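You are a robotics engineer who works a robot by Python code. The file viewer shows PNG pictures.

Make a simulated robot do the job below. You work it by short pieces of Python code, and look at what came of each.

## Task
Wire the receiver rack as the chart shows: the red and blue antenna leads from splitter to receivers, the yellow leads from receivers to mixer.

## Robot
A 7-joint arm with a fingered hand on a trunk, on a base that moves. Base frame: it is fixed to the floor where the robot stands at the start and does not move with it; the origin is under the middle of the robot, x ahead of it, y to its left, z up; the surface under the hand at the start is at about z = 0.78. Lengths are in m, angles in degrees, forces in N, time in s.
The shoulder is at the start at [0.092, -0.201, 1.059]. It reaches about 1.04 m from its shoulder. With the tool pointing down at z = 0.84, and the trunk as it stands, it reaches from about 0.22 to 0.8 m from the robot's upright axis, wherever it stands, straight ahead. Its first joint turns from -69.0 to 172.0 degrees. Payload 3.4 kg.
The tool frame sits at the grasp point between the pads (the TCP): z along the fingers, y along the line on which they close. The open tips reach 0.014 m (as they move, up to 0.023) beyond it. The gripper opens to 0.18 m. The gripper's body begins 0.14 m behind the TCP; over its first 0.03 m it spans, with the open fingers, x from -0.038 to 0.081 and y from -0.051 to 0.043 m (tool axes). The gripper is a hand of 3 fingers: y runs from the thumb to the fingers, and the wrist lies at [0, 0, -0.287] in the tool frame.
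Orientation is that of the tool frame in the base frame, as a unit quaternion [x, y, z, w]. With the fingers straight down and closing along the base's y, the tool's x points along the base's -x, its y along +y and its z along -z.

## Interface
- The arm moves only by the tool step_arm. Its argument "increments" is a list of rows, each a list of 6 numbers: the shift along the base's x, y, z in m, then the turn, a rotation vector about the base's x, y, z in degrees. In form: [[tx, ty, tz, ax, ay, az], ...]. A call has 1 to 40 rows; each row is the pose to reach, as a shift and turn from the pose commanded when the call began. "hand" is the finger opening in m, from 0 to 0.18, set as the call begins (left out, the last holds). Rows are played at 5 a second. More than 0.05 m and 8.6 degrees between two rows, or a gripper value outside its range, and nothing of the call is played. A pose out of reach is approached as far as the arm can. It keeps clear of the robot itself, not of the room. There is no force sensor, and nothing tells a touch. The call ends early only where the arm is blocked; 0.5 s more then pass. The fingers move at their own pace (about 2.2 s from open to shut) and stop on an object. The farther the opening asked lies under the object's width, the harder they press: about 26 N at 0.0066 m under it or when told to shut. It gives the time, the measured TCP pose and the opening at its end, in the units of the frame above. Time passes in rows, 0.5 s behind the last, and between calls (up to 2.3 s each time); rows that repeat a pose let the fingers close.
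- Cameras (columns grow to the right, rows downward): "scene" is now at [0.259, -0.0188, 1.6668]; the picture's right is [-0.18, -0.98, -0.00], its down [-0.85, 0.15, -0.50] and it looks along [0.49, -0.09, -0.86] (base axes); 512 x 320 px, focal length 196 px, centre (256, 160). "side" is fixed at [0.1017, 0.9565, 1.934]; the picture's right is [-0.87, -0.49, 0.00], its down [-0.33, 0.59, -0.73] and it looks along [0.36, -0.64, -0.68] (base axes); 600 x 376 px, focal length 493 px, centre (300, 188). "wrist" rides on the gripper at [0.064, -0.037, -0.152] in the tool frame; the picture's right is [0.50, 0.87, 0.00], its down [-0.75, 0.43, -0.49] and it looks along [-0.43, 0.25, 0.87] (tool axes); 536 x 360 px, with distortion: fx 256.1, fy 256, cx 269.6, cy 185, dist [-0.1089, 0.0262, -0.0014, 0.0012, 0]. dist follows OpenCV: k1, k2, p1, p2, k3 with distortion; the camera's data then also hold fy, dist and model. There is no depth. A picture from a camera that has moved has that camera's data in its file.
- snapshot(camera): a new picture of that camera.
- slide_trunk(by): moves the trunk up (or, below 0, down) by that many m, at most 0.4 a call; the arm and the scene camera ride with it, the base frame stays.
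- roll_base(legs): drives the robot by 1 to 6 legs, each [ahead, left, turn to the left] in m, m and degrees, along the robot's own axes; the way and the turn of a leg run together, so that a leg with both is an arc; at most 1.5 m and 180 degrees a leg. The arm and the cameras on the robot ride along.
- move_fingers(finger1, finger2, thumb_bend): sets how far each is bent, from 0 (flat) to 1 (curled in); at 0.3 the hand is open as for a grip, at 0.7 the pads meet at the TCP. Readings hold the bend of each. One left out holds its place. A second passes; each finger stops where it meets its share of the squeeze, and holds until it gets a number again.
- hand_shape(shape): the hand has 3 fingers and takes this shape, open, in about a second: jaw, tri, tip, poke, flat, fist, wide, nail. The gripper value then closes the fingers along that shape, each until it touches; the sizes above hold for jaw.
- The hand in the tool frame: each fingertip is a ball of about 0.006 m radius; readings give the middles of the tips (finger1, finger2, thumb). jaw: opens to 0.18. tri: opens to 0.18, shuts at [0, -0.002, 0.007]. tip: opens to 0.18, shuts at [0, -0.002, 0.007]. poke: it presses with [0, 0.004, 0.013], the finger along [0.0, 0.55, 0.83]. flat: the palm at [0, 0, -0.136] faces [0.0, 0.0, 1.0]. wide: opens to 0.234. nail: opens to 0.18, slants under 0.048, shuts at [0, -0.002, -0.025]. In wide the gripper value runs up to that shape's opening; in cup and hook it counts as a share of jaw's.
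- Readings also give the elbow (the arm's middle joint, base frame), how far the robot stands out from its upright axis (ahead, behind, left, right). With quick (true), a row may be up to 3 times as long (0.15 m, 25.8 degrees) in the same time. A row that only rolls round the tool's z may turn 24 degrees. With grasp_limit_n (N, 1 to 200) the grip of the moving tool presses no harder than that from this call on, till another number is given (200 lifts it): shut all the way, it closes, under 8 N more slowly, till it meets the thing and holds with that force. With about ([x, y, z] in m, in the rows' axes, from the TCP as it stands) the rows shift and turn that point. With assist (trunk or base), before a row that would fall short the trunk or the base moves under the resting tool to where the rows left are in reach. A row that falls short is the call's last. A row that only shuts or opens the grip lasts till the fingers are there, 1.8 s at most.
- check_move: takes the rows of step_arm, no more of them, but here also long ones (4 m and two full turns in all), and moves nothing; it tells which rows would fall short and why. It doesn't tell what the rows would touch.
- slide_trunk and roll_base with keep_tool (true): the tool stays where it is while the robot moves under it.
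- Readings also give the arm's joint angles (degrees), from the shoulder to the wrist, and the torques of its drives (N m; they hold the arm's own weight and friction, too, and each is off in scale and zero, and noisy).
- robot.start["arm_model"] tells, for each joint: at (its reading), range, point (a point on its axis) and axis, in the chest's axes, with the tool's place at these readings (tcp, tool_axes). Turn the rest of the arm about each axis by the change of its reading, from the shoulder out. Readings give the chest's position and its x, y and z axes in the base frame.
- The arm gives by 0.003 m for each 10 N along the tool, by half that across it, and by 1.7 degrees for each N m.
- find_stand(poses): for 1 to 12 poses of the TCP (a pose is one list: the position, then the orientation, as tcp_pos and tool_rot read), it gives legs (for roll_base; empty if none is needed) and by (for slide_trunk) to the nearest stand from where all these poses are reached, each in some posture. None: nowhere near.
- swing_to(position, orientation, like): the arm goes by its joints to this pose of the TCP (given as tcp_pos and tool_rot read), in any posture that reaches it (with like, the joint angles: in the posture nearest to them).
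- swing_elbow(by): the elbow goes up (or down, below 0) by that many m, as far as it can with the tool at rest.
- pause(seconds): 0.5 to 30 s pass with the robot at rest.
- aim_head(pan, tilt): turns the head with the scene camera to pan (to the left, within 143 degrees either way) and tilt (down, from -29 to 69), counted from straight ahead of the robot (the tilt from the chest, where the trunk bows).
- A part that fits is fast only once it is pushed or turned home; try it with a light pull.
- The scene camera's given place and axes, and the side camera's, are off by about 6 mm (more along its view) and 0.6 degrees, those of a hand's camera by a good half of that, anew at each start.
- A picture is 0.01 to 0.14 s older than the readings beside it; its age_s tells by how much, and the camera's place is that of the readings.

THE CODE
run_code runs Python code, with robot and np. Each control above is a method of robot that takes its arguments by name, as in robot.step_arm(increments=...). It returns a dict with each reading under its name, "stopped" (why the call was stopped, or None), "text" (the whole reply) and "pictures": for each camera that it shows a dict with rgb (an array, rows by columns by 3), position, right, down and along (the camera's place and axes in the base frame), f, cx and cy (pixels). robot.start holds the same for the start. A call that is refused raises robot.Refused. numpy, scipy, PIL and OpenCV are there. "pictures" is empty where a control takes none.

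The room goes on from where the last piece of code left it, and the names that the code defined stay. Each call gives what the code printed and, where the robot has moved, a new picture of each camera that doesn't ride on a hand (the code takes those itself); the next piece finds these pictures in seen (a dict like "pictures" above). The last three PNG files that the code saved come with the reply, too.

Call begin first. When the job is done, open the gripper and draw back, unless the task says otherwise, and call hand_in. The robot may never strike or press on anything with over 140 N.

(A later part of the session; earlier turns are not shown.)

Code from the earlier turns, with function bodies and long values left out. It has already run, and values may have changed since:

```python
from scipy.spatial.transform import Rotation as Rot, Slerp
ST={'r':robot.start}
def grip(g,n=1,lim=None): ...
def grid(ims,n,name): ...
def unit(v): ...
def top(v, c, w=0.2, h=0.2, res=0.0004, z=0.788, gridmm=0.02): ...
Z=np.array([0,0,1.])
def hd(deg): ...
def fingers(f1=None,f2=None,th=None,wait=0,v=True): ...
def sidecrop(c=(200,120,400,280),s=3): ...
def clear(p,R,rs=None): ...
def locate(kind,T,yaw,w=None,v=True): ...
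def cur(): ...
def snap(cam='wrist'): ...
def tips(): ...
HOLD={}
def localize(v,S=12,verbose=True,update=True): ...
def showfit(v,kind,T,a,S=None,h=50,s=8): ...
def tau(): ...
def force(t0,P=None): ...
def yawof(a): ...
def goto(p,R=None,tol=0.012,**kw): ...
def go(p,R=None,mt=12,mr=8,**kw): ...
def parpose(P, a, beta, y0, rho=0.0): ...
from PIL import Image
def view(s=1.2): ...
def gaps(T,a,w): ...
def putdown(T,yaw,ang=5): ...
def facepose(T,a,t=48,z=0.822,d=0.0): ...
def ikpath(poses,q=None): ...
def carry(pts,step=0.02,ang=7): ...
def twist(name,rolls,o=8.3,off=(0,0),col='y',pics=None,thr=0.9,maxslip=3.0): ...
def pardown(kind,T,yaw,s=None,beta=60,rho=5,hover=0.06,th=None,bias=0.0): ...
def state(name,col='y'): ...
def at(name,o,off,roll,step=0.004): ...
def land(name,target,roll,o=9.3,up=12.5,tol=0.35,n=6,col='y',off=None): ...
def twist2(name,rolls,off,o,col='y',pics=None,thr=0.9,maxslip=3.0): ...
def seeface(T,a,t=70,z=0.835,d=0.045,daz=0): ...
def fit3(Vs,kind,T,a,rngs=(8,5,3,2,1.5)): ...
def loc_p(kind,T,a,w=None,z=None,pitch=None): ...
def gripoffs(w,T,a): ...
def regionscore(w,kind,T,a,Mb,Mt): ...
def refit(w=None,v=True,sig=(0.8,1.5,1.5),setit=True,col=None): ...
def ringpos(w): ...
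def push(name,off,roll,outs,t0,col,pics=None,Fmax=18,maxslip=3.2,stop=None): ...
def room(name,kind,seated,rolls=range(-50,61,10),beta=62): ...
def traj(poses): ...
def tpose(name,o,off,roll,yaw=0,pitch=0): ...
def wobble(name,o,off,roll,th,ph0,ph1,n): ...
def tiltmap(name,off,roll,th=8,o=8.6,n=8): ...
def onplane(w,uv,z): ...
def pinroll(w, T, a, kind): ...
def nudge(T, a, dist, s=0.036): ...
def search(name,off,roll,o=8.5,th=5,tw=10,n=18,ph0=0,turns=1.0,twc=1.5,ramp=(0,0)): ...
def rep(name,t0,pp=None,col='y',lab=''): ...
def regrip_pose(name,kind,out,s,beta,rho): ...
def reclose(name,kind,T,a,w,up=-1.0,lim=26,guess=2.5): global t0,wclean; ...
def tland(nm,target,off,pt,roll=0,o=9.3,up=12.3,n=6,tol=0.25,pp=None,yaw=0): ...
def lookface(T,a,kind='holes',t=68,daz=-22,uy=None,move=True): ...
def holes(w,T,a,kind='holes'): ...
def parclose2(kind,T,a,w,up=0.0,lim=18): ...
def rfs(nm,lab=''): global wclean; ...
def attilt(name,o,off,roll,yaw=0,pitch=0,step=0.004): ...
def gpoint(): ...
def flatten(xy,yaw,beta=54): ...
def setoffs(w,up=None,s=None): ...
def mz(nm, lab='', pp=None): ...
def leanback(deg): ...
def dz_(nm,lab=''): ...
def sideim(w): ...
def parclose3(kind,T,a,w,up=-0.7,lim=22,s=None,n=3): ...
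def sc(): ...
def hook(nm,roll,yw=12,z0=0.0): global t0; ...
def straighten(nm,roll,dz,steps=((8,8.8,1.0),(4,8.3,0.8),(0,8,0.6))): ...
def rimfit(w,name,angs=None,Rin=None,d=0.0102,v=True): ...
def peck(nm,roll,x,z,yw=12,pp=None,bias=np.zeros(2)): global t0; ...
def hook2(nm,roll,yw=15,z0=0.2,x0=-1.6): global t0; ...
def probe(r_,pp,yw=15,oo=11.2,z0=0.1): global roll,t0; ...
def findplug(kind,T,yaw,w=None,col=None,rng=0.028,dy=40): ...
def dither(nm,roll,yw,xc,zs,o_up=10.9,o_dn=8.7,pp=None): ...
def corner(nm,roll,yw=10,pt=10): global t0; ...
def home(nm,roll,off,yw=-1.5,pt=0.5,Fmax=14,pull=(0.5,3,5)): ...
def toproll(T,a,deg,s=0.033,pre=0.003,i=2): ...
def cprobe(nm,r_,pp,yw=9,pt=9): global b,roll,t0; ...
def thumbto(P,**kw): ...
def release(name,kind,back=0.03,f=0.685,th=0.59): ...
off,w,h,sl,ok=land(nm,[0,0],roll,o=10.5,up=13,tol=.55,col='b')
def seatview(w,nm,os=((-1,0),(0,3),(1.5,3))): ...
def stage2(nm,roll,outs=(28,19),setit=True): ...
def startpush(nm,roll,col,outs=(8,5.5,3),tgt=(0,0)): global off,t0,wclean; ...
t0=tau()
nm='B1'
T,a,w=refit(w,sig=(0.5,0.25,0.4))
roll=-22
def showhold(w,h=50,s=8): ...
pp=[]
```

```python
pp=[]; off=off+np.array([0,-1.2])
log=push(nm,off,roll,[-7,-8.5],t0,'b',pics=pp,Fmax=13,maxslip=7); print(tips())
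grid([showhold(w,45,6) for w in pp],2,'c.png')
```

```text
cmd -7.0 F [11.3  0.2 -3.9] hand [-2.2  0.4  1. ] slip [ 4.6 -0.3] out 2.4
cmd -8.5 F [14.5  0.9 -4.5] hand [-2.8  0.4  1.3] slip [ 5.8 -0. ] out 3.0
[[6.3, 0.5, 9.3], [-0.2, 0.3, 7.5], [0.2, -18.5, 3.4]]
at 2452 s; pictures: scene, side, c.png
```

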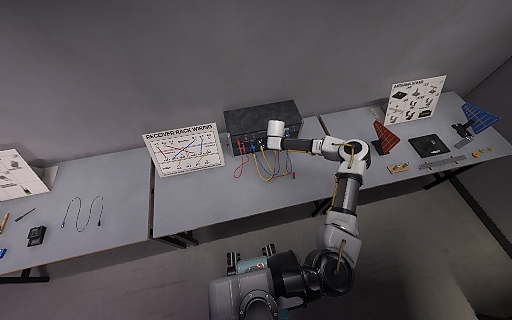

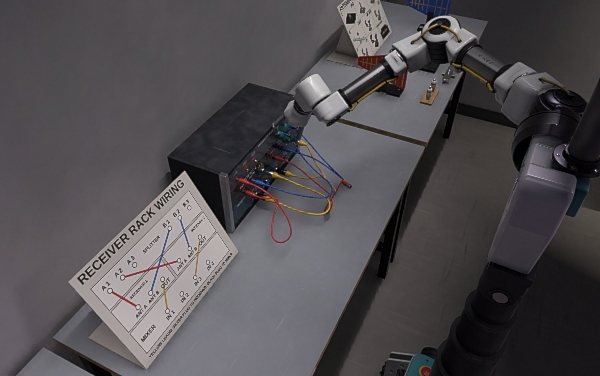

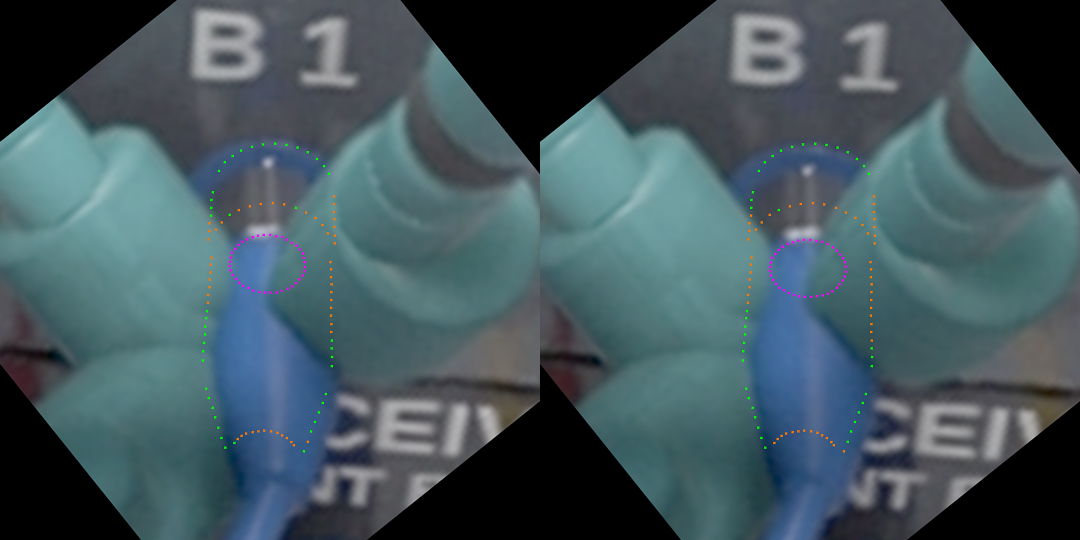

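```python
off=off+np.array([0,0.8])
log=push(nm,off,roll,[-3.5,-0.5,1.5],t0,'b',Fmax=20,maxslip=8,stop=lambda o,out,F:F<-3.0)
log=push(nm,off,roll,[-4,-7,-1.5],t0,'b',Fmax=20,maxslip=8)
w=release(nm,'bnc'); seatview(w,nm,((0,0),(0,4),(2,4))); print(tips())
```

```text
cmd -3.5 F [ 5.8  1.3 -2.9] hand [-1.9  0.   1.6] slip [ 2.8 -0.1] out 0.8
cmd -0.5 F [ 0.4  1.3 -1.8] hand [-1.1 -0.9  2.2] slip [ 1.5 -0.7] out 0.4
cmd 1.5 F [-3.4  1.5 -2.9] hand [-0.1 -0.8  1.9] slip [ 0.9 -0.7] out 0.8
cmd -4.0 F [ 4.8  1.9 -3.5] hand [-1.6 -0.7  1.8] slip [ 2.  -0.6] out 0.4
cmd -7.0 F [ 7.2  2.6 -4.3] hand [-3.5 -0.6  1.8] slip [ 3.3 -0.4] out -0.3
cmd -1.5 F [-1.9  2.2 -2.8] hand [-2.3 -0.8  1.9] slip [ 2.5 -0.5] out 0.2
bend [0.68, 0.68, 0.59] tips mm [[9.9, 5.4, 7.1], [-10.2, 5.2, 7.3], [-0.8, -31.1, 7.2]] gap 0.0228 
B1 depth-fit out 1.0 yaw 1.5 pitch 3.1 e 0.27
[[9.9, 5.4, 7.1], [-10.2, 5.2, 7.3], [-0.8, -31.1, 7.2]]
at 2459 s; pictures: scene, side, b.png
```

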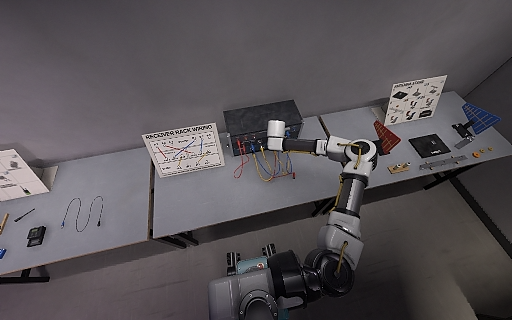

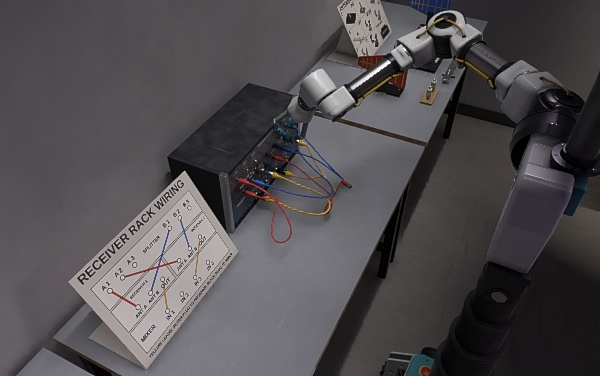

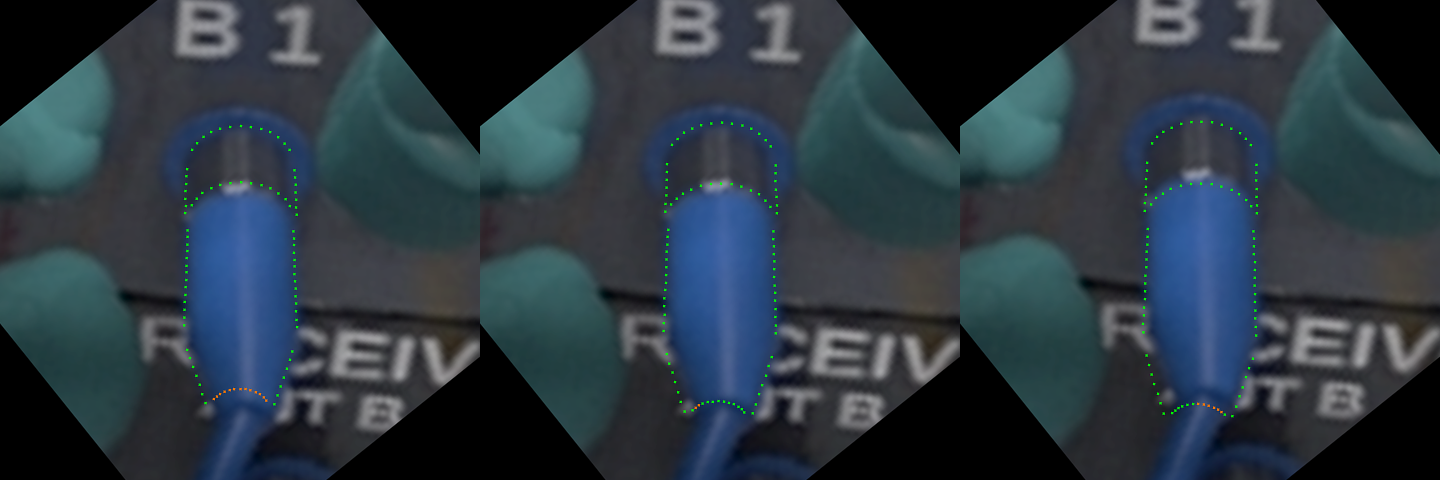

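```python
p,R=cur(); go(p+np.array([-0.04,0.0,0.05]),R,step=0.012,v=False)
go(*parpose([0.63,-0.15,1.04],hd(0),68,0.0125,0),step=0.02,v=False)
go(*parpose([0.50,-0.14,0.99],hd(0),72,0.0125,5),step=0.025,v=False)
fingers(0.2,0.2,0.2,wait=0.6)
w=snap(); wov=w; Image.fromarray(top(w,(0.60,-0.10),0.5,0.34,0.0005,gridmm=0.05)).save('a.png'); Image.fromarray(view(1.8)).save('b.png')
wside=snap('side'); Image.fromarray(sidecrop((220,110,380,260),6)).save('c.png')
```

```text
bend [0.24, 0.24, 0.26] tips mm [[90.9, 52.3, 3.7], [-91.3, 52.9, 3.1], [-0.2, -106.8, 2.5]] gap 0.1686
at 2466 s; pictures: scene, side, a.png, b.png, c.png
```

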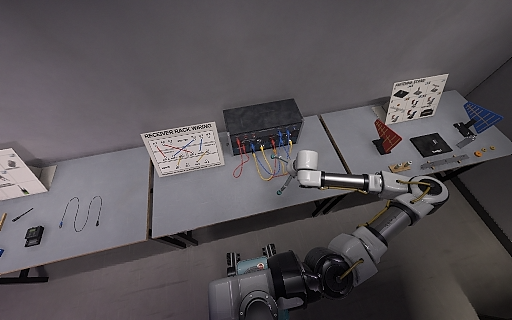

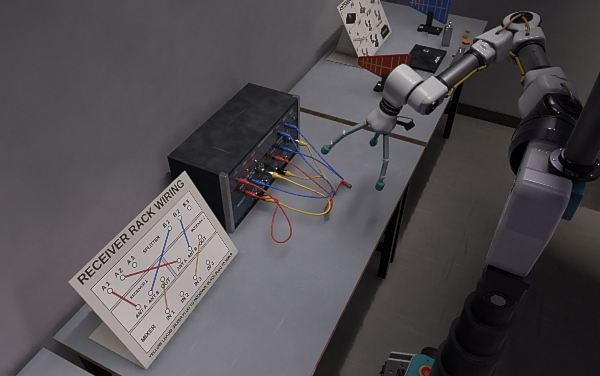

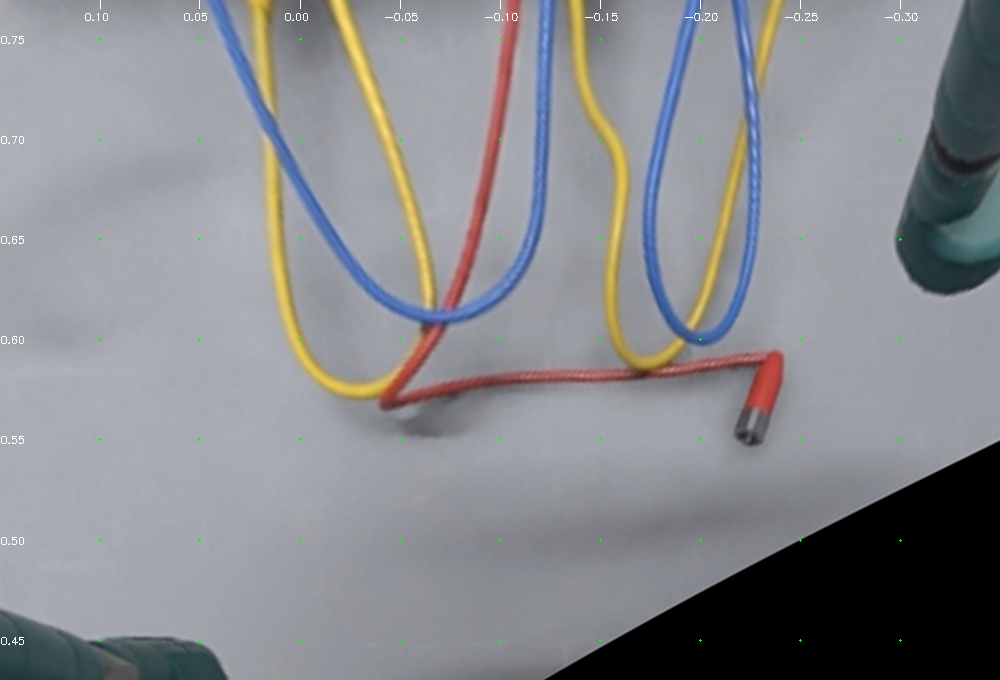

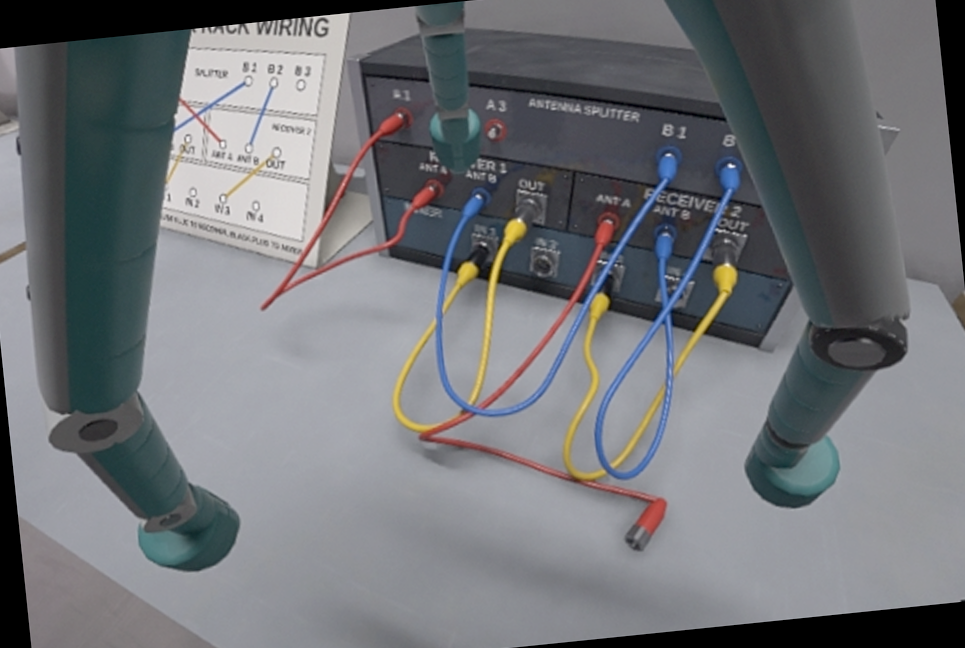

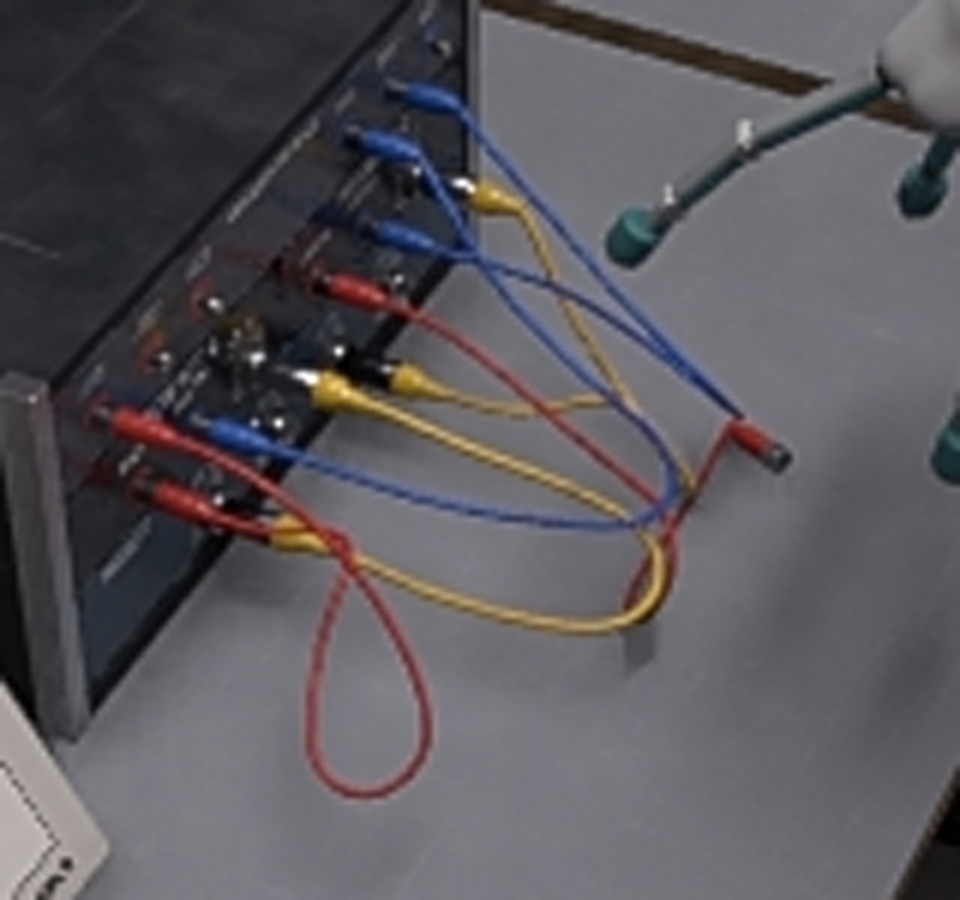

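```python
HOLD['col']='r'
def ray(v,uv):
    d=np.array(v['along'])+np.array(v['right'])*(uv[0]-v['cx'])/v['f']+np.array(v['down'])*(uv[1]-v['cy'])/v['f']; return np.array(v['position']),unit(d)
def tri2(o1,d1,o2,d2):
    t=np.linalg.lstsq(np.c_[d1,-d2],o2-o1,rcond=None)[0]; return (o1+d1*t[0]+o2+d2*t[1])/2,np.linalg.norm(o1+d1*t[0]-o2-d2*t[1])
C=np.array(wov['position'])
print('blueR tip',tri2(C,unit(np.array([0.598,-0.20,0.788])-C),*ray(wside,(220+742/6,110+417/6))))
print('blueL tip',tri2(C,unit(np.array([0.61,-0.07,0.788])-C),*ray(wside,(220+668/6,110+505/6))))
grip(0.03,3); fingers(0.705,0.705,0.575,wait=0.5)
go(*parpose([0.47,-0.20,0.90],hd(-17),62,0.014,4),step=0.02,v=False)
go(*parpose([0.485,-0.205,0.815],hd(-17),62,0.014,4),step=0.015,v=False)
T,a,w=locate('bnc',[0.553,-0.225],163)
grid([showfit(w,'bnc',T,a,None,60,4),view(1.3)],2,'a.png')
```

```text
blueR tip (array([ 0.5768, -0.1974,  0.8211]), np.float64(0.00118746956075613))
blueL tip (array([ 0.5705, -0.0885,  0.8466]), np.float64(0.0018049978595970463))
bend [0.7, 0.7, 0.57] tips mm [[5.9, 2.7, 7.1], [-6.1, 2.1, 6.5], [0.2, -35.6, 7.4]] gap 0.0238 
Traceback (most recent call last):
  File "code390", line 11, in <module>
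    go(*parpose([0.47,-0.20,0.90],hd(-17),62,0.014,4),step=0.02,v=False)
    ~~^^^^^^^^^^^^^^^^^^^^^^^^^^^^^^^^^^^^^^^^^^^^^^^^^^^^^^^^^^^^^^^^^^
  File "code68", line 13, in go
    if m: raise Exception(m)
          ^^^^^^^^^^^^^^^^^^
Exception: reach: t 0.50 q [ 100.   76. -126.  142.   45.  -65.   -3.] e 0.004
at 2470 s; pictures: scene, side
```

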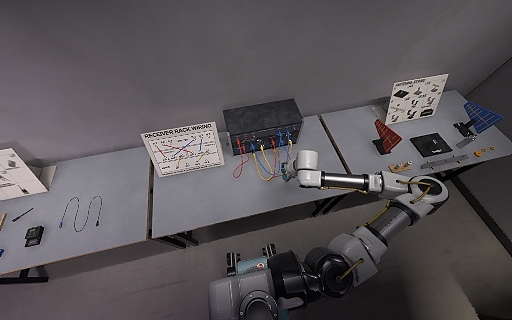

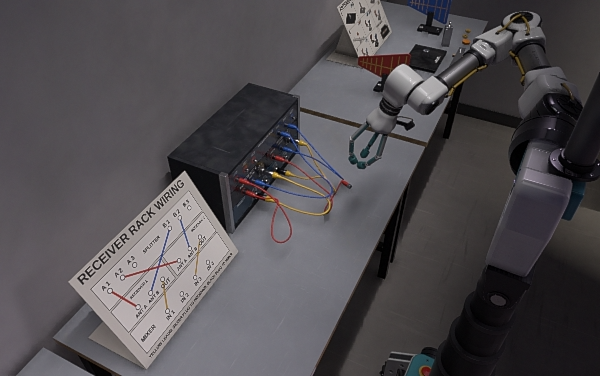

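```python
print(ST['r']['joint angles'],ST['r']['chest position'])
for b in (62,70):
    ps=[parpose([0.49,-0.19,0.90],hd(-17),76,0.014,4),parpose([0.495,-0.207,0.82],hd(-17),b,0.014,4),parpose([0.57,-0.23,0.79],hd(-17),b,0.014,4),parpose([0.50,-0.23,0.795],hd(10),b,0.014,4),parpose([0.46,-0.25,0.795],hd(45),b,0.014,4),parpose([0.45,-0.25,0.795],hd(75),b,0.014,4)]
    for r in ikpath(ps): print(b,r)
```

```text
[107.8, 72.2, -120.9, 141.0, 65.7, -66.5, -15.7] [0.0276, 0.1171, 1.3127]
62 ([98.0, 71.0, -126.0, 133.0, 56.0, -63.0, -1.0], np.float64(0.0))
62 ([81.0, 70.0, -131.0, 128.0, 17.0, -56.0, 20.0], np.float64(0.0))
62 ([81.0, 63.0, -130.0, 114.0, 24.0, -47.0, 17.0], np.float64(0.0))
62 ([86.0, 77.0, -139.0, 120.0, 18.0, -30.0, -11.0], np.float64(0.0))
62 ([101.0, 84.0, -145.0, 119.0, 77.0, -24.0, -100.0], np.float64(0.0001))
62 ([101.0, 76.0, -139.0, 106.0, 115.0, -39.0, -157.0], np.float64(0.0))
70 ([98.0, 71.0, -126.0, 133.0, 56.0, -63.0, -1.0], np.float64(0.0))
70 ([86.0, 69.0, -130.0, 127.0, 34.0, -54.0, 9.0], np.float64(0.0))
70 ([86.0, 62.0, -129.0, 112.0, 42.0, -46.0, 4.0], np.float64(0.0))
70 ([91.0, 73.0, -137.0, 121.0, 41.0, -36.0, -26.0], np.float64(0.0))
70 ([103.0, 79.0, -145.0, 119.0, 74.0, -32.0, -92.0], np.float64(0.0001))
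70 ([104.0, 74.0, -143.0, 111.0, 100.0, -40.0, -141.0], np.float64(0.0001))
at 2470 s; pictures: none, as the robot has not moved
```

```python
go(*parpose([0.49,-0.19,0.90],hd(-17),76,0.014,4),step=0.02,v=False)
go(*parpose([0.50,-0.209,0.815],hd(-17),68,0.014,4),step=0.015,v=False)
T,a,w=locate('bnc',[0.553,-0.225],163); print(ST['r']['joint angles'])
grid([showfit(w,'bnc',T,a,None,60,4),view(1.3)],2,'a.png')
```

```text
bnc tip [ 0.5504 -0.2226  0.7875] yaw 161.0 e 0.14
[78.8, 70.8, -122.9, 127.5, 30.2, -56.5, 9.6]
at 2473 s; pictures: scene, side, a.png
```

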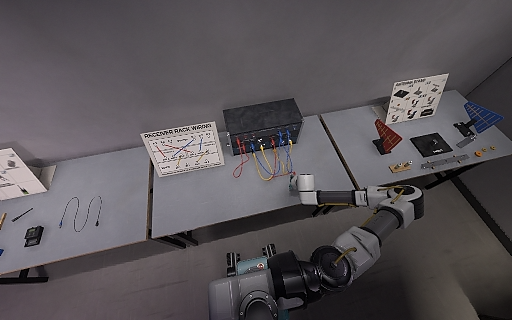

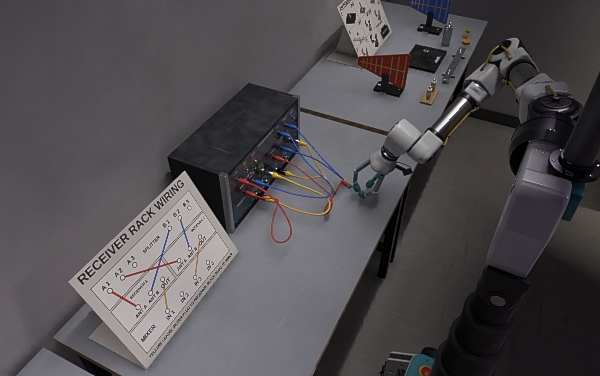

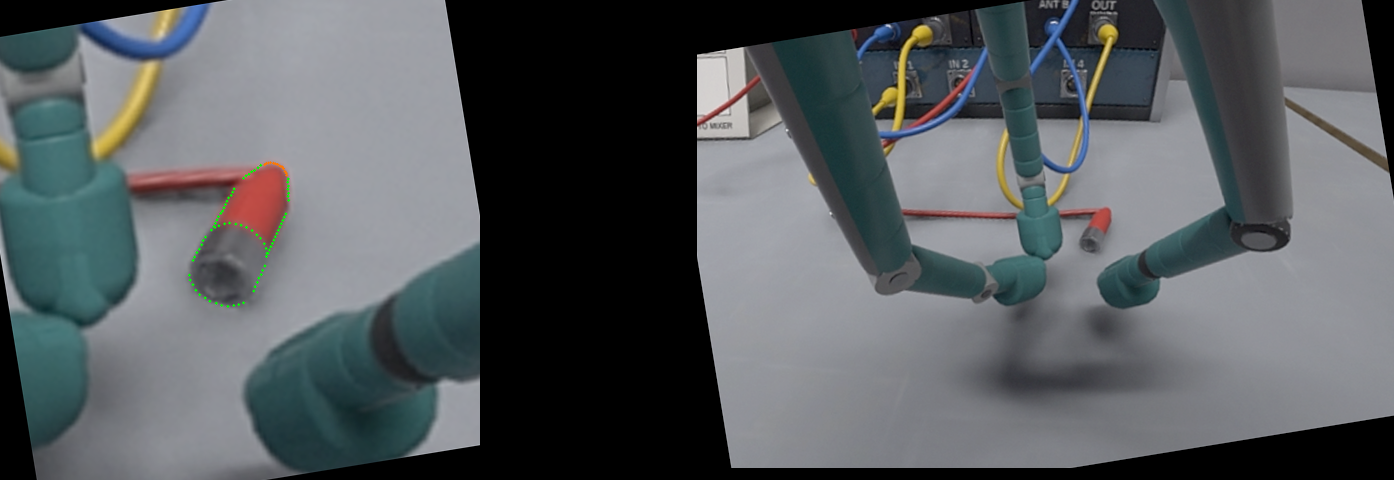

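```python
Tr,ar=T,a
p,R=parpose(T-a*0.013+Z*0.0035,-a,68,0.0155,4)
go(p+a*0.035+Z*0.004,R,step=0.008,v=False,mt=3); t0=tau()
goto(p+Z*0.002,R,step=0.004,v=False); print(force(t0).round(1))
T,a,w=locate('bnc',T,yawof(a)); gaps(T,a,w); print(clear(*cur()))
grid([showfit(w,'bnc',T,a,None,70,4),view(1.3)],2,'a.png')
```

```text
[ 2.   0.4 -0.6]
bnc tip [ 0.5518 -0.2231  0.7875] yaw 161.2 e 0.09
tips rel. plug (s,right,up): [[6.2, 18.0, 4.8], [17.1, 17.0, 9.8], [11.4, -20.3, 3.9]]
{'table': (np.float64(3.7), 1), 'rack': (np.float64(210.0), 14), 'chart': np.float64(431.2)}
at 2477 s; pictures: scene, side, a.png
```

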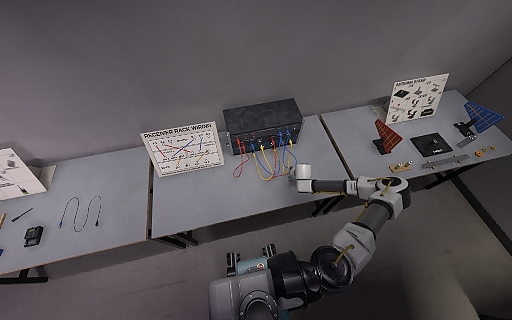

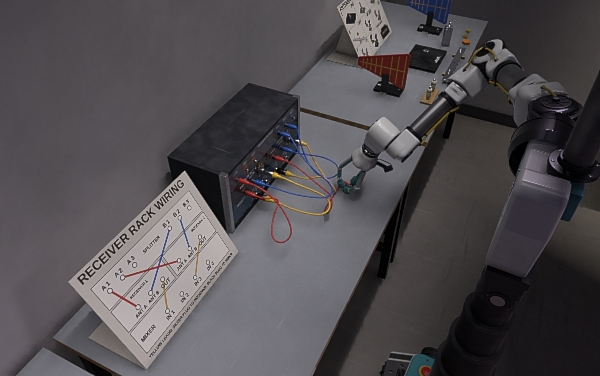

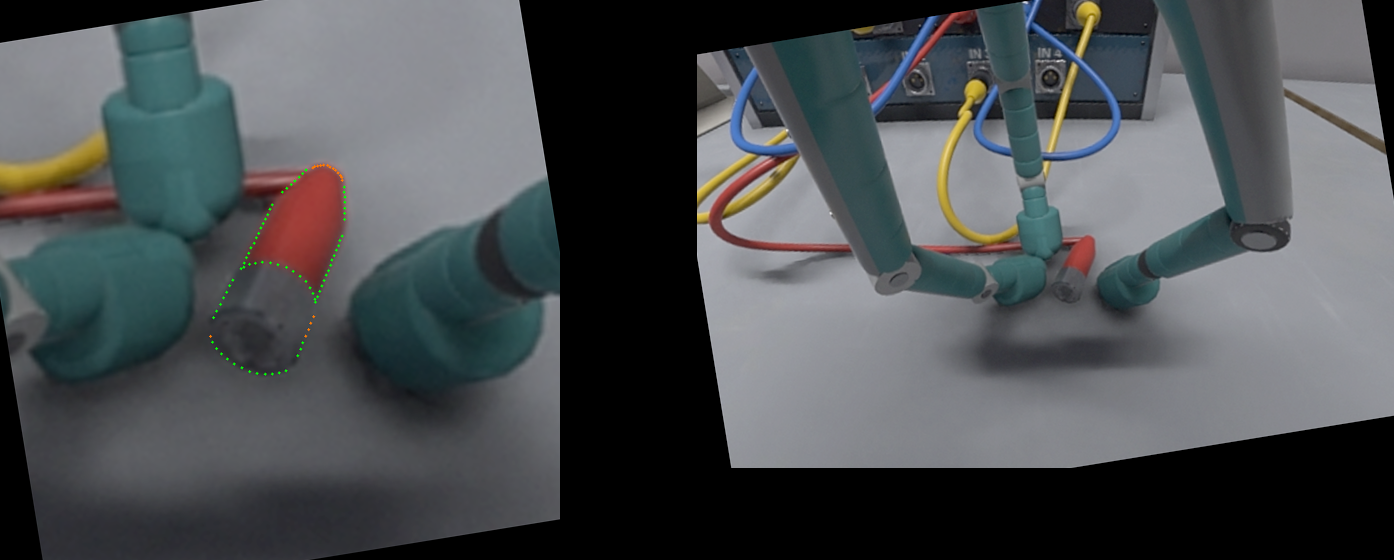

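```python
p,R=cur(); rt=unit(np.cross(a,Z))
goto(p-rt*0.005-Z*0.0045-a*0.0015,R,step=0.003,v=False,gain=0); print(force(t0).round(1))
T,a,w=locate('bnc',T,yawof(a),v=False); gaps(T,a,w)
grip(0.0,5,lim=14); print(tips())
p,R=cur(); goto(p+Z*0.003,R,step=0.003,v=False); goto(p+Z*0.004+np.array([-0.04,-0.002,0]),R,step=0.005,v=False)
grid([view(1.3),sidecrop((250,110,410,260),3)],2,'a.png')
```

```text
[ 1.4  1.6 -2.8]
tips rel. plug (s,right,up): [[8.2, 14.1, 0.3], [19.1, 13.1, 5.3], [13.3, -24.2, -0.6]]
[[2.8, 0.9, 7.8], [-3.5, -0.2, 9.0], [0.2, -22.0, 5.7]]
at 2483 s; pictures: scene, side, a.png
```

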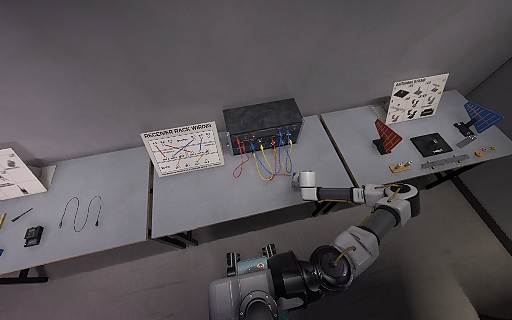

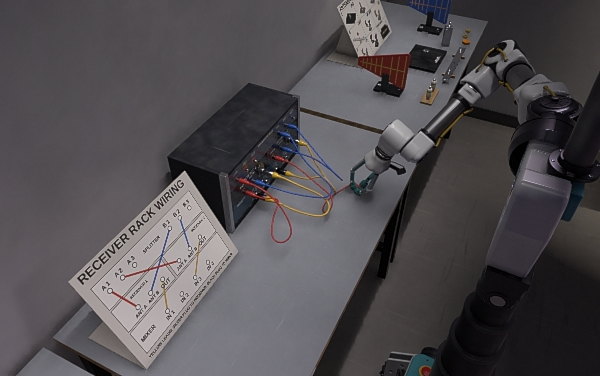

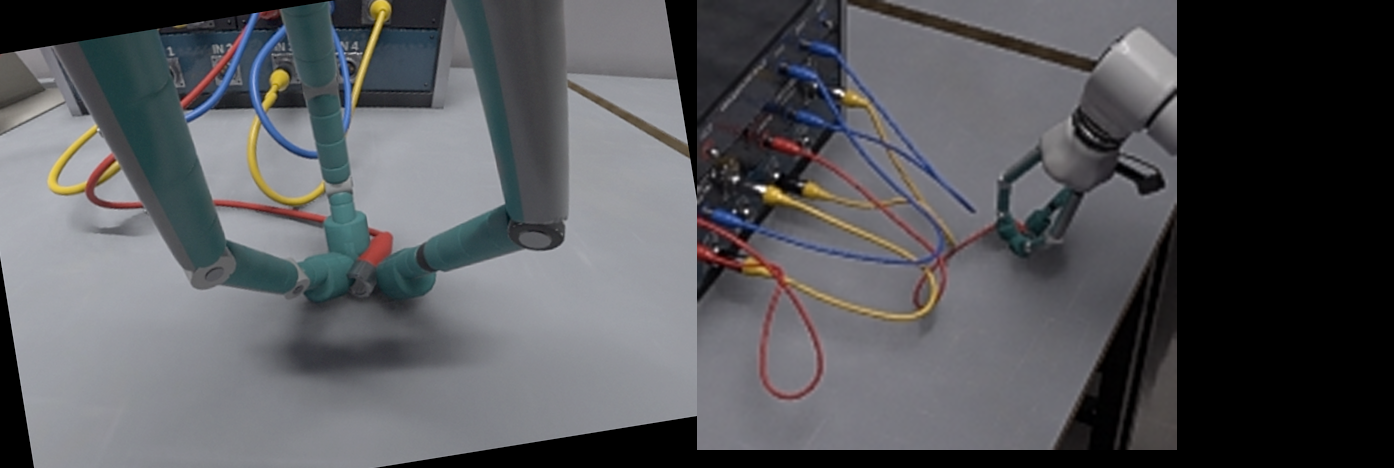

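```python
z0=cur()[0][2]
def yawmove(P,dy,step=0.008):
    p,R=cur(); g=np.array([0,-0.011,0.007]); G=p+R.apply(g); R2=Rot.from_rotvec(Z*np.radians(dy))*R
    return go(np.array([P[0],P[1],G[2]])-R2.apply(g),R2,step=step,ang=4,v=False,mt=2)
yawmove([0.485,-0.235],28); print(ST['r']['joint angles'])
yawmove([0.46,-0.24],25); print(ST['r']['joint angles'])
yawmove([0.45,-0.245],22); print(ST['r']['joint angles'])
p,R=cur(); goto(p-Z*0.003,R,step=0.002,v=False)
fingers(0.685,0.685,0.565,wait=0.5)
p,R=cur(); goto(p+Z*0.04,R,step=0.008,v=False)
w=snap()
grid([top(w,(0.49,-0.2),0.24,0.24,0.0005,z=0.786),sidecrop((250,110,410,260),3)],2,'a.png')
```

```text
[77.4, 79.5, -123.9, 123.9, 34.4, -38.2, -26.2]
[82.9, 83.8, -126.0, 123.2, 57.7, -32.8, -71.3]
[86.3, 83.0, -124.0, 118.4, 83.5, -37.5, -113.2]
bend [0.68, 0.68, 0.57] tips mm [[9.5, 5.2, 7.1], [-8.6, 6.0, 8.4], [0.3, -35.9, 7.2]] gap 0.027
at 2493 s; pictures: scene, side, a.png
```

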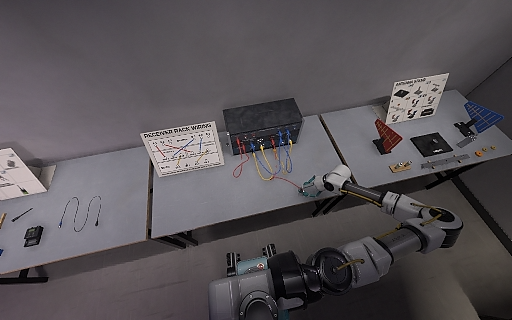

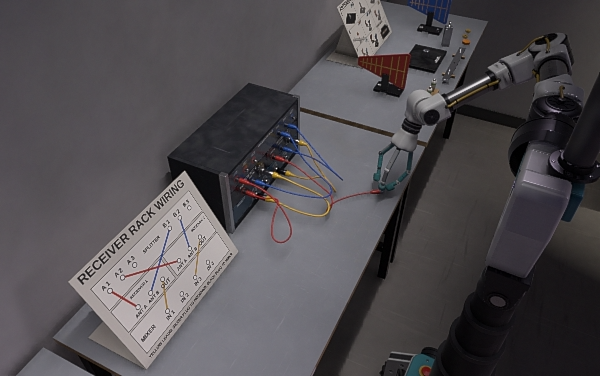

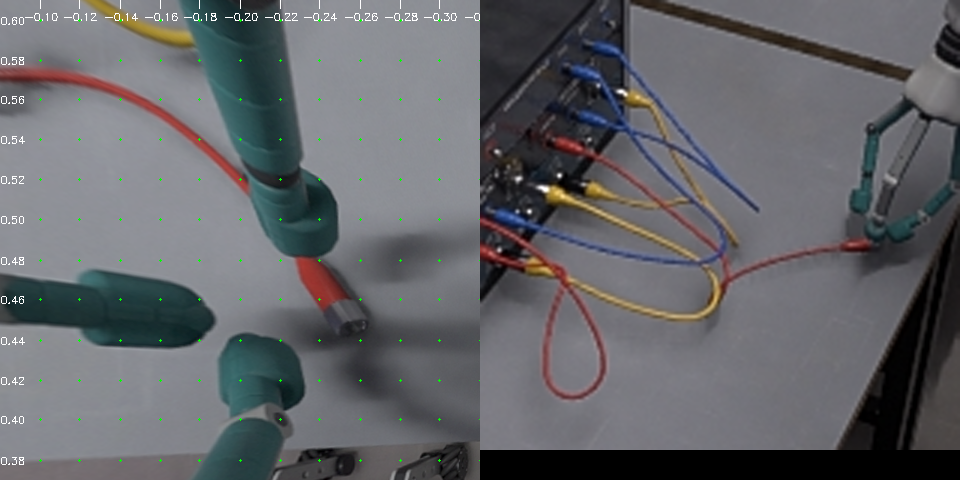

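```python
ps=[parpose([0.47,-0.25,0.86],hd(20),80,0.0125,4),parpose([0.48,-0.25,0.87],hd(-30),82,0.0125,4),parpose([0.47,-0.25,0.87],hd(-90),78,0.0125,4),parpose([0.465,-0.243,0.85],hd(-143),66,0.0125,4)]
for r in ikpath(ps): print(r)
for p,R in ps: go(p,R,step=0.02,v=False)
T,a,w=locate('bnc',[0.448,-0.256],-143); print(ST['r']['joint angles'])
grid([showfit(w,'bnc',T,a,None,60,4),sidecrop((250,110,410,260),3)],2,'a.png')
```

```text
([91.0, 80.0, -118.0, 126.0, 71.0, -57.0, -60.0], np.float64(0.0))
([90.0, 76.0, -116.0, 126.0, 65.0, -64.0, -3.0], np.float64(0.0))
([87.0, 68.0, -113.0, 125.0, 63.0, -78.0, 63.0], np.float64(0.0))
([84.0, 54.0, -109.0, 106.0, 82.0, -91.0, 108.0], np.float64(0.0))
bnc tip [ 0.4478 -0.2581  0.7875] yaw -144.4 e 0.12
[81.2, 55.5, -105.6, 107.7, 80.7, -93.5, 108.4]
at 2503 s; pictures: scene, side, a.png
```

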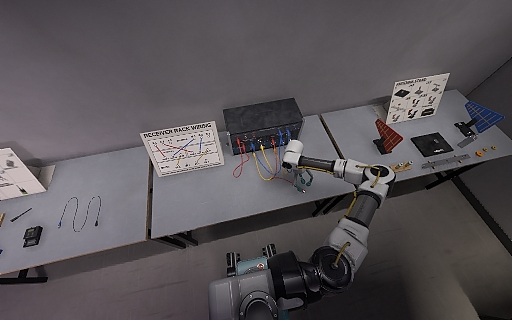

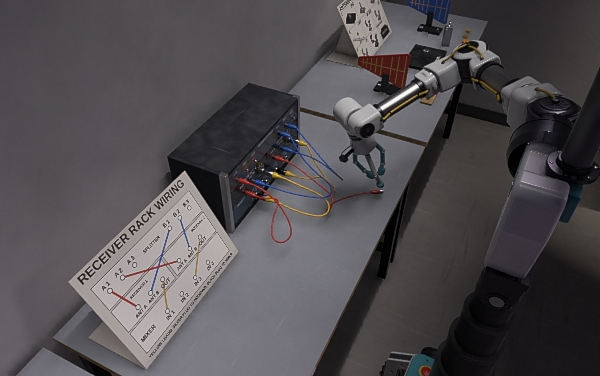

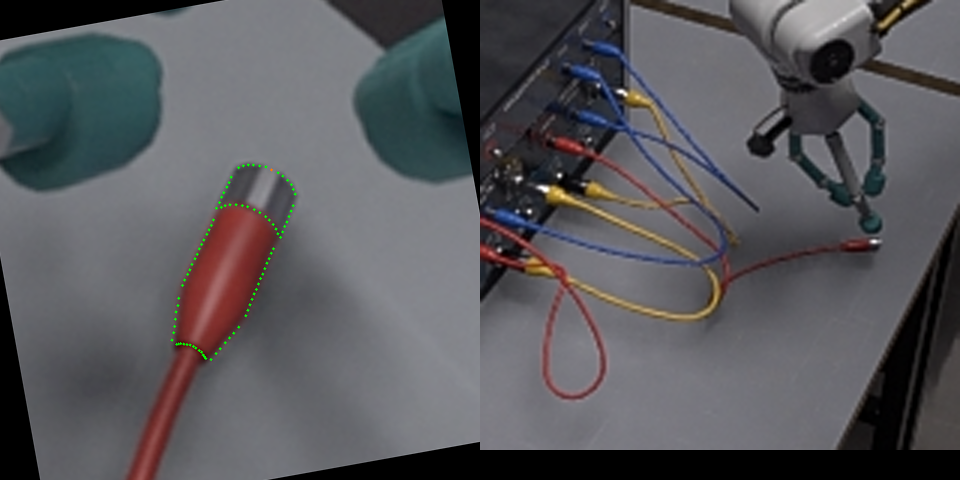

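```python
T,a,w=pardown('bnc',T,yawof(a),beta=62,rho=4,s=0.025,hover=0.045); i0=sidecrop((250,110,410,260),3)
T,a,w=parclose3('bnc',T,a,w,up=-0.2,lim=20,s=24.7,n=2)
grid([showfit(w,'bnc',T,a,None,60,6),i0],2,'a.png'); wpick=w; H0=(HOLD['T'].copy(),HOLD['a'].copy())
```

```text
bend [0.7, 0.7, 0.58] tips mm [[5.9, 2.7, 6.9], [-5.4, 3.8, 7.4], [-0.1, -33.7, 7.5]] gap 0.0227 
bnc tip [ 0.4484 -0.2583  0.7875] yaw -144.0 e 0.15
bnc tip [ 0.4474 -0.2587  0.7875] yaw -144.0 e 0.20
touch at dz 0.0 F -1.7 [ True False  True] [[4.6, 3.6, 7.8], [-5.4, 3.8, 7.4], [-0.8, -33.7, 7.3]]
bnc tip [ 0.4474 -0.2582  0.7875] yaw -143.9 e 0.23
tips rel. plug (s,right,up): [[29.3, -18.0, 1.0], [19.7, -17.5, 5.4], [25.4, 19.0, 1.4]]
tips rel. plug (s,right,up): [[29.3, -18.0, 1.0], [19.7, -17.5, 5.4], [25.4, 19.0, 1.4]]
shift right 5.0 up -2.1 fwd 0.2
tips rel. plug (s,right,up): [[26.6, -14.0, -0.5], [17.0, -13.4, 3.9], [22.2, 23.3, -1.2]]
shift right 0.9 up -0.1 fwd -2.7
tips rel. plug (s,right,up): [[26.8, -13.6, -0.5], [17.3, -13.1, 3.8], [21.2, 23.2, -0.8]]
[[2.7, 2.3, 7.0], [-4.9, 0.3, 7.0], [-0.9, -20.1, 5.2]]
bnc tip [ 0.4465 -0.2557  0.7875] yaw -147.4 e 0.30
moved right -0.5
tips rel. plug (s,right,up): [[29.1, -11.4, 0.3], [22.2, -9.6, 3.7], [25.4, 11.0, 2.0]]
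hold table [-22.6 -10.8  19.8] [-0.883 -0.059  0.465] offs [-0.3 -2.  25.5]
refit lat -0.6 up -2.0 s 25.5 dyaw 0.1 dpitch -0.8 | edge-vs-region 1.3 [-22.4 -10.5  20.1] [-0.877 -0.062  0.477]
at 2517 s; pictures: scene, side, a.png
```

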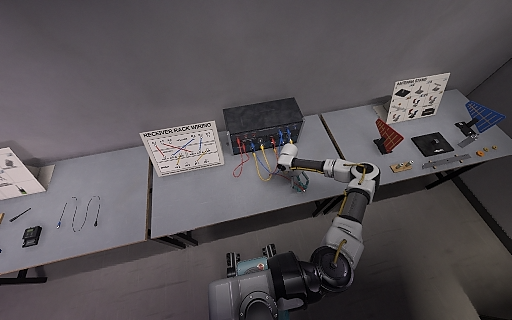

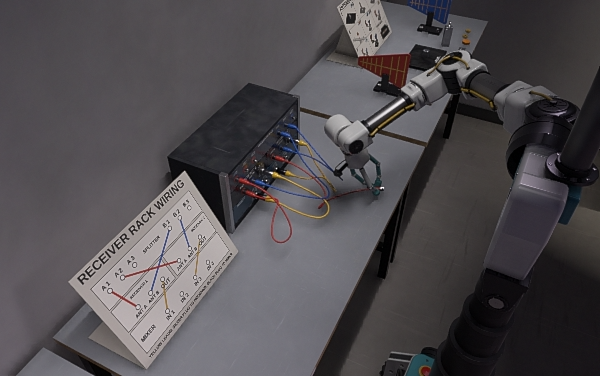

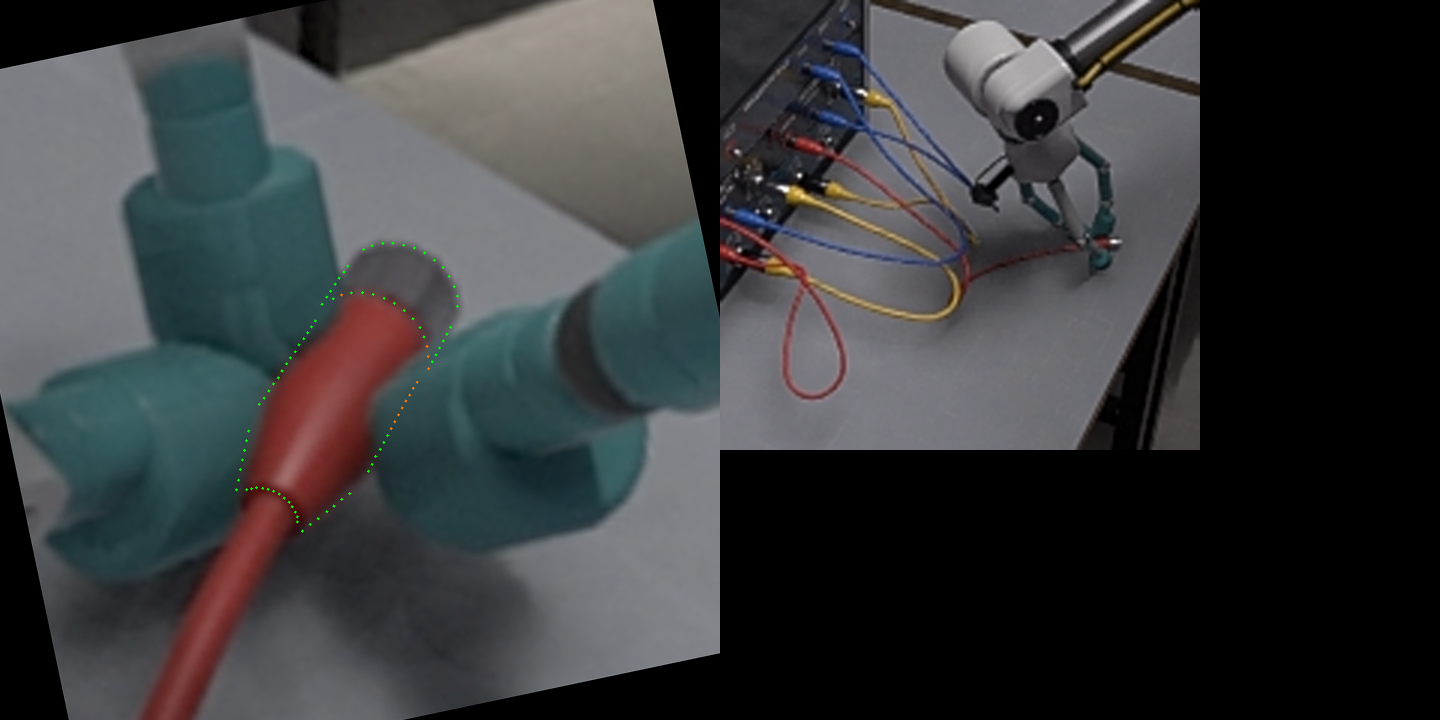

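```python
carry([([0.47,-0.21,0.85],-140),([0.46,-0.15,0.93],-125),([0.46,-0.08,0.98],-100)],step=0.012,ang=5); i0=sidecrop((230,100,410,270),4)
carry([([0.49,-0.02,1.0],-60)],step=0.012,ang=5); i1=sidecrop((230,100,410,270),4)
T,a,w=refit(sig=(0.5,0.25,0.4),setit=False)
grid([i0,i1,showfit(w,'bnc',T,a,None,60,4),view(1.3)],2,'a.png'); print(ST['r']['joint angles'])
```

```text
refit lat -0.4 up -2.1 s 25.0 dyaw 1.3 dpitch 6.8 | edge-vs-region 1.1 [-22.4 -10.5  20.1] [-0.877 -0.062  0.477]
[99.5, 34.5, -114.0, 135.3, 67.3, -97.4, 69.5]
at 2525 s; pictures: scene, side, a.png
```

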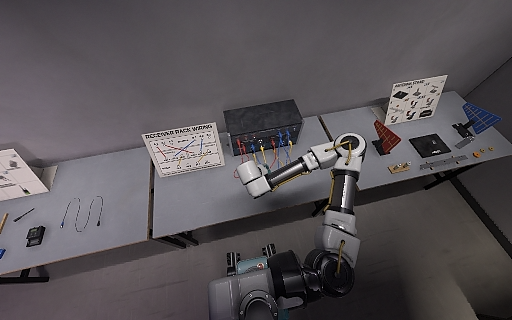

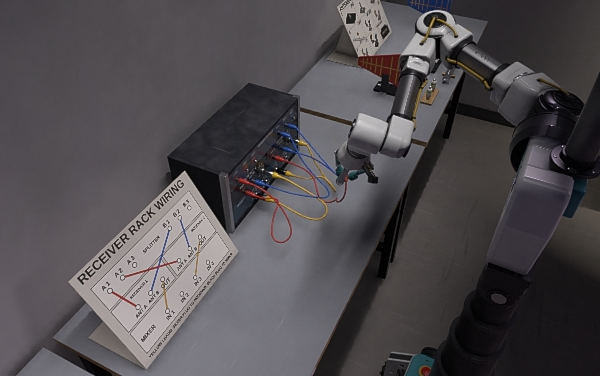

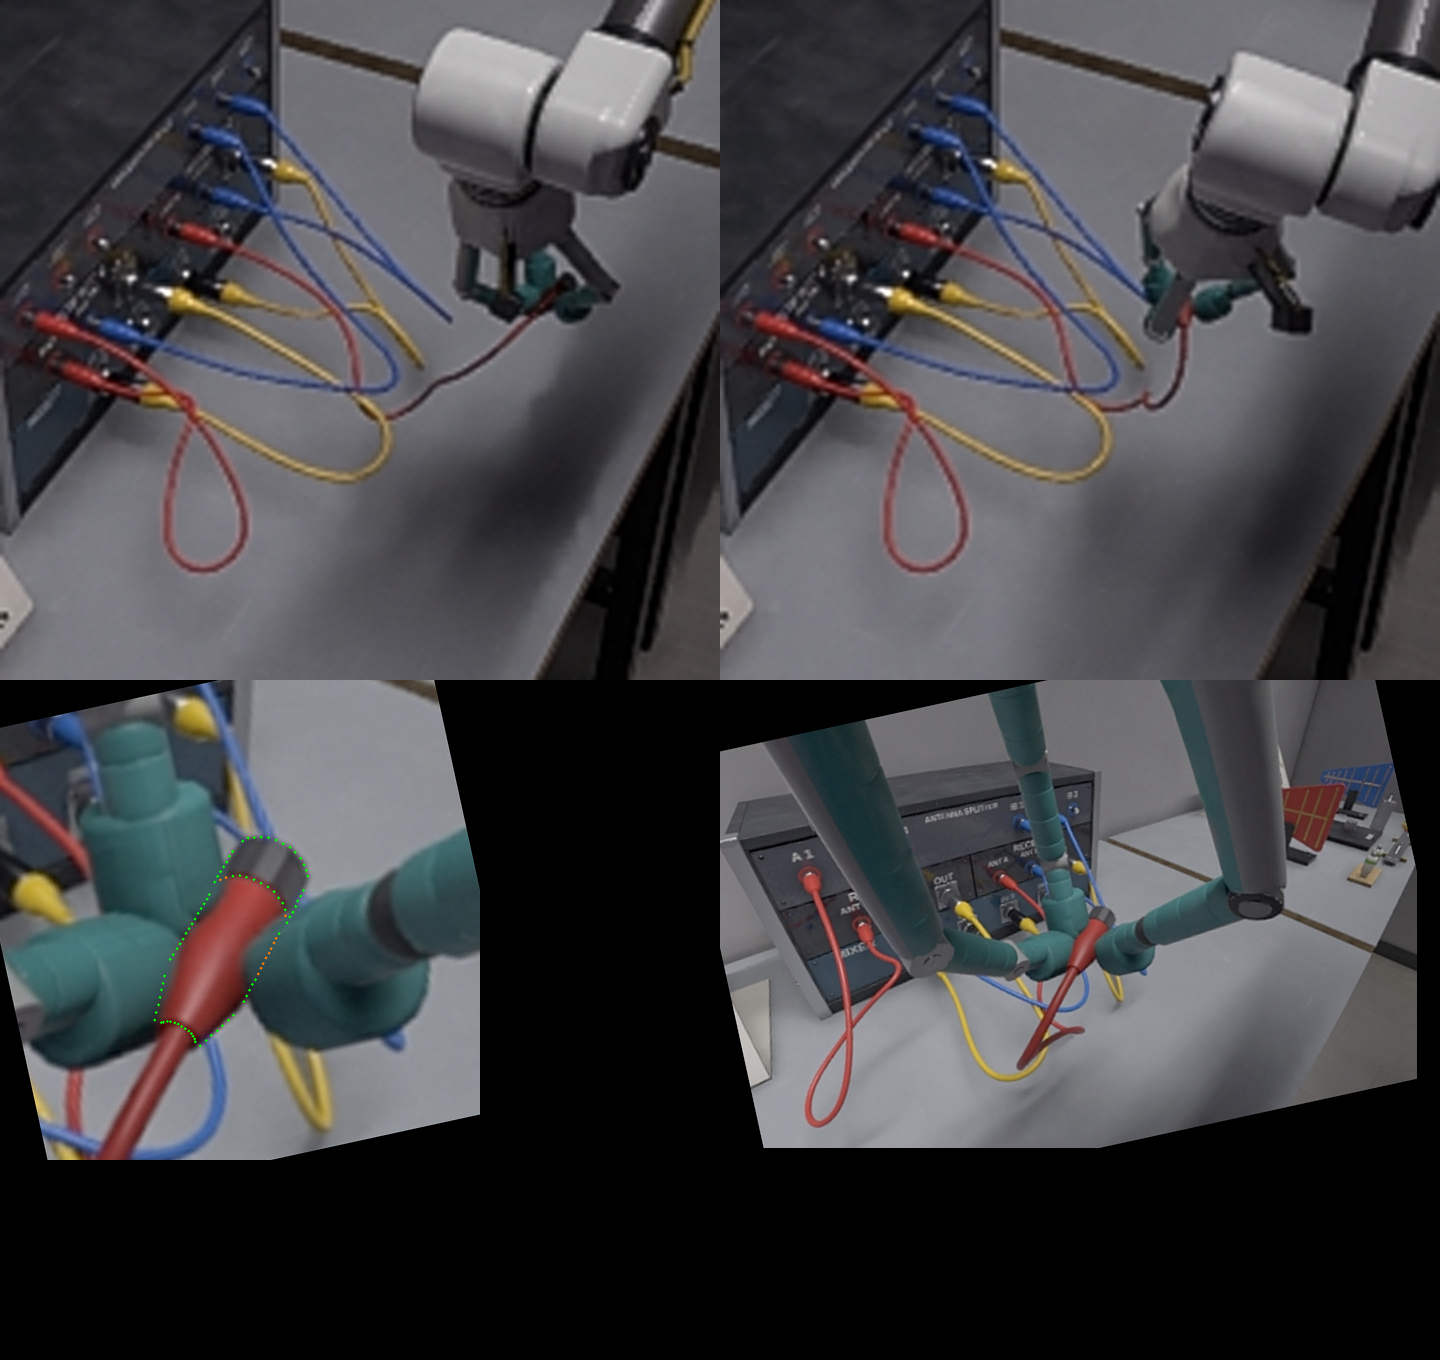

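```python
refit(w,sig=(0.5,0.25,0.4))
carry([([0.55,0.01,1.0],-30)],step=0.012,ang=5); i0=sidecrop((230,100,410,270),4)
carry([([0.63,0.025,0.995],-3)],step=0.012,ang=5); i1=sidecrop((230,100,410,270),4)
w=localize(snap(),S=25)
T,a,w=refit(w,sig=(0.5,0.25,0.4),setit=False); print((w['R'].inv().apply(T-w['tcp'])*1000).round(1),w['R'].inv().apply(a).round(3))
grid([i0,i1,showfit(w,'bnc',T,a,None,60,4),view(1.3)],2,'a.png'); print(ST['r']['joint angles'])
```

```text
refit lat -0.4 up -2.1 s 25.0 dyaw 1.3 dpitch 6.8 | edge-vs-region 1.1 [-23.5 -11.   17.4] [-0.926 -0.076  0.369]
labels 15 dp [0.  0.2 0. ] dr [ 0.    0.01 -0.22] rms 0.04
refit lat -0.5 up -2.5 s 25.0 dyaw -2.4 dpitch 2.8 | edge-vs-region 0.9 [-23.5 -11.   17.4] [-0.926 -0.076  0.369]
[-23.5 -10.   16.4] [-0.945 -0.03   0.327]
[98.3, 39.3, -112.9, 116.0, 64.8, -63.1, -5.2]
at 2529 s; pictures: scene, side, a.png
```

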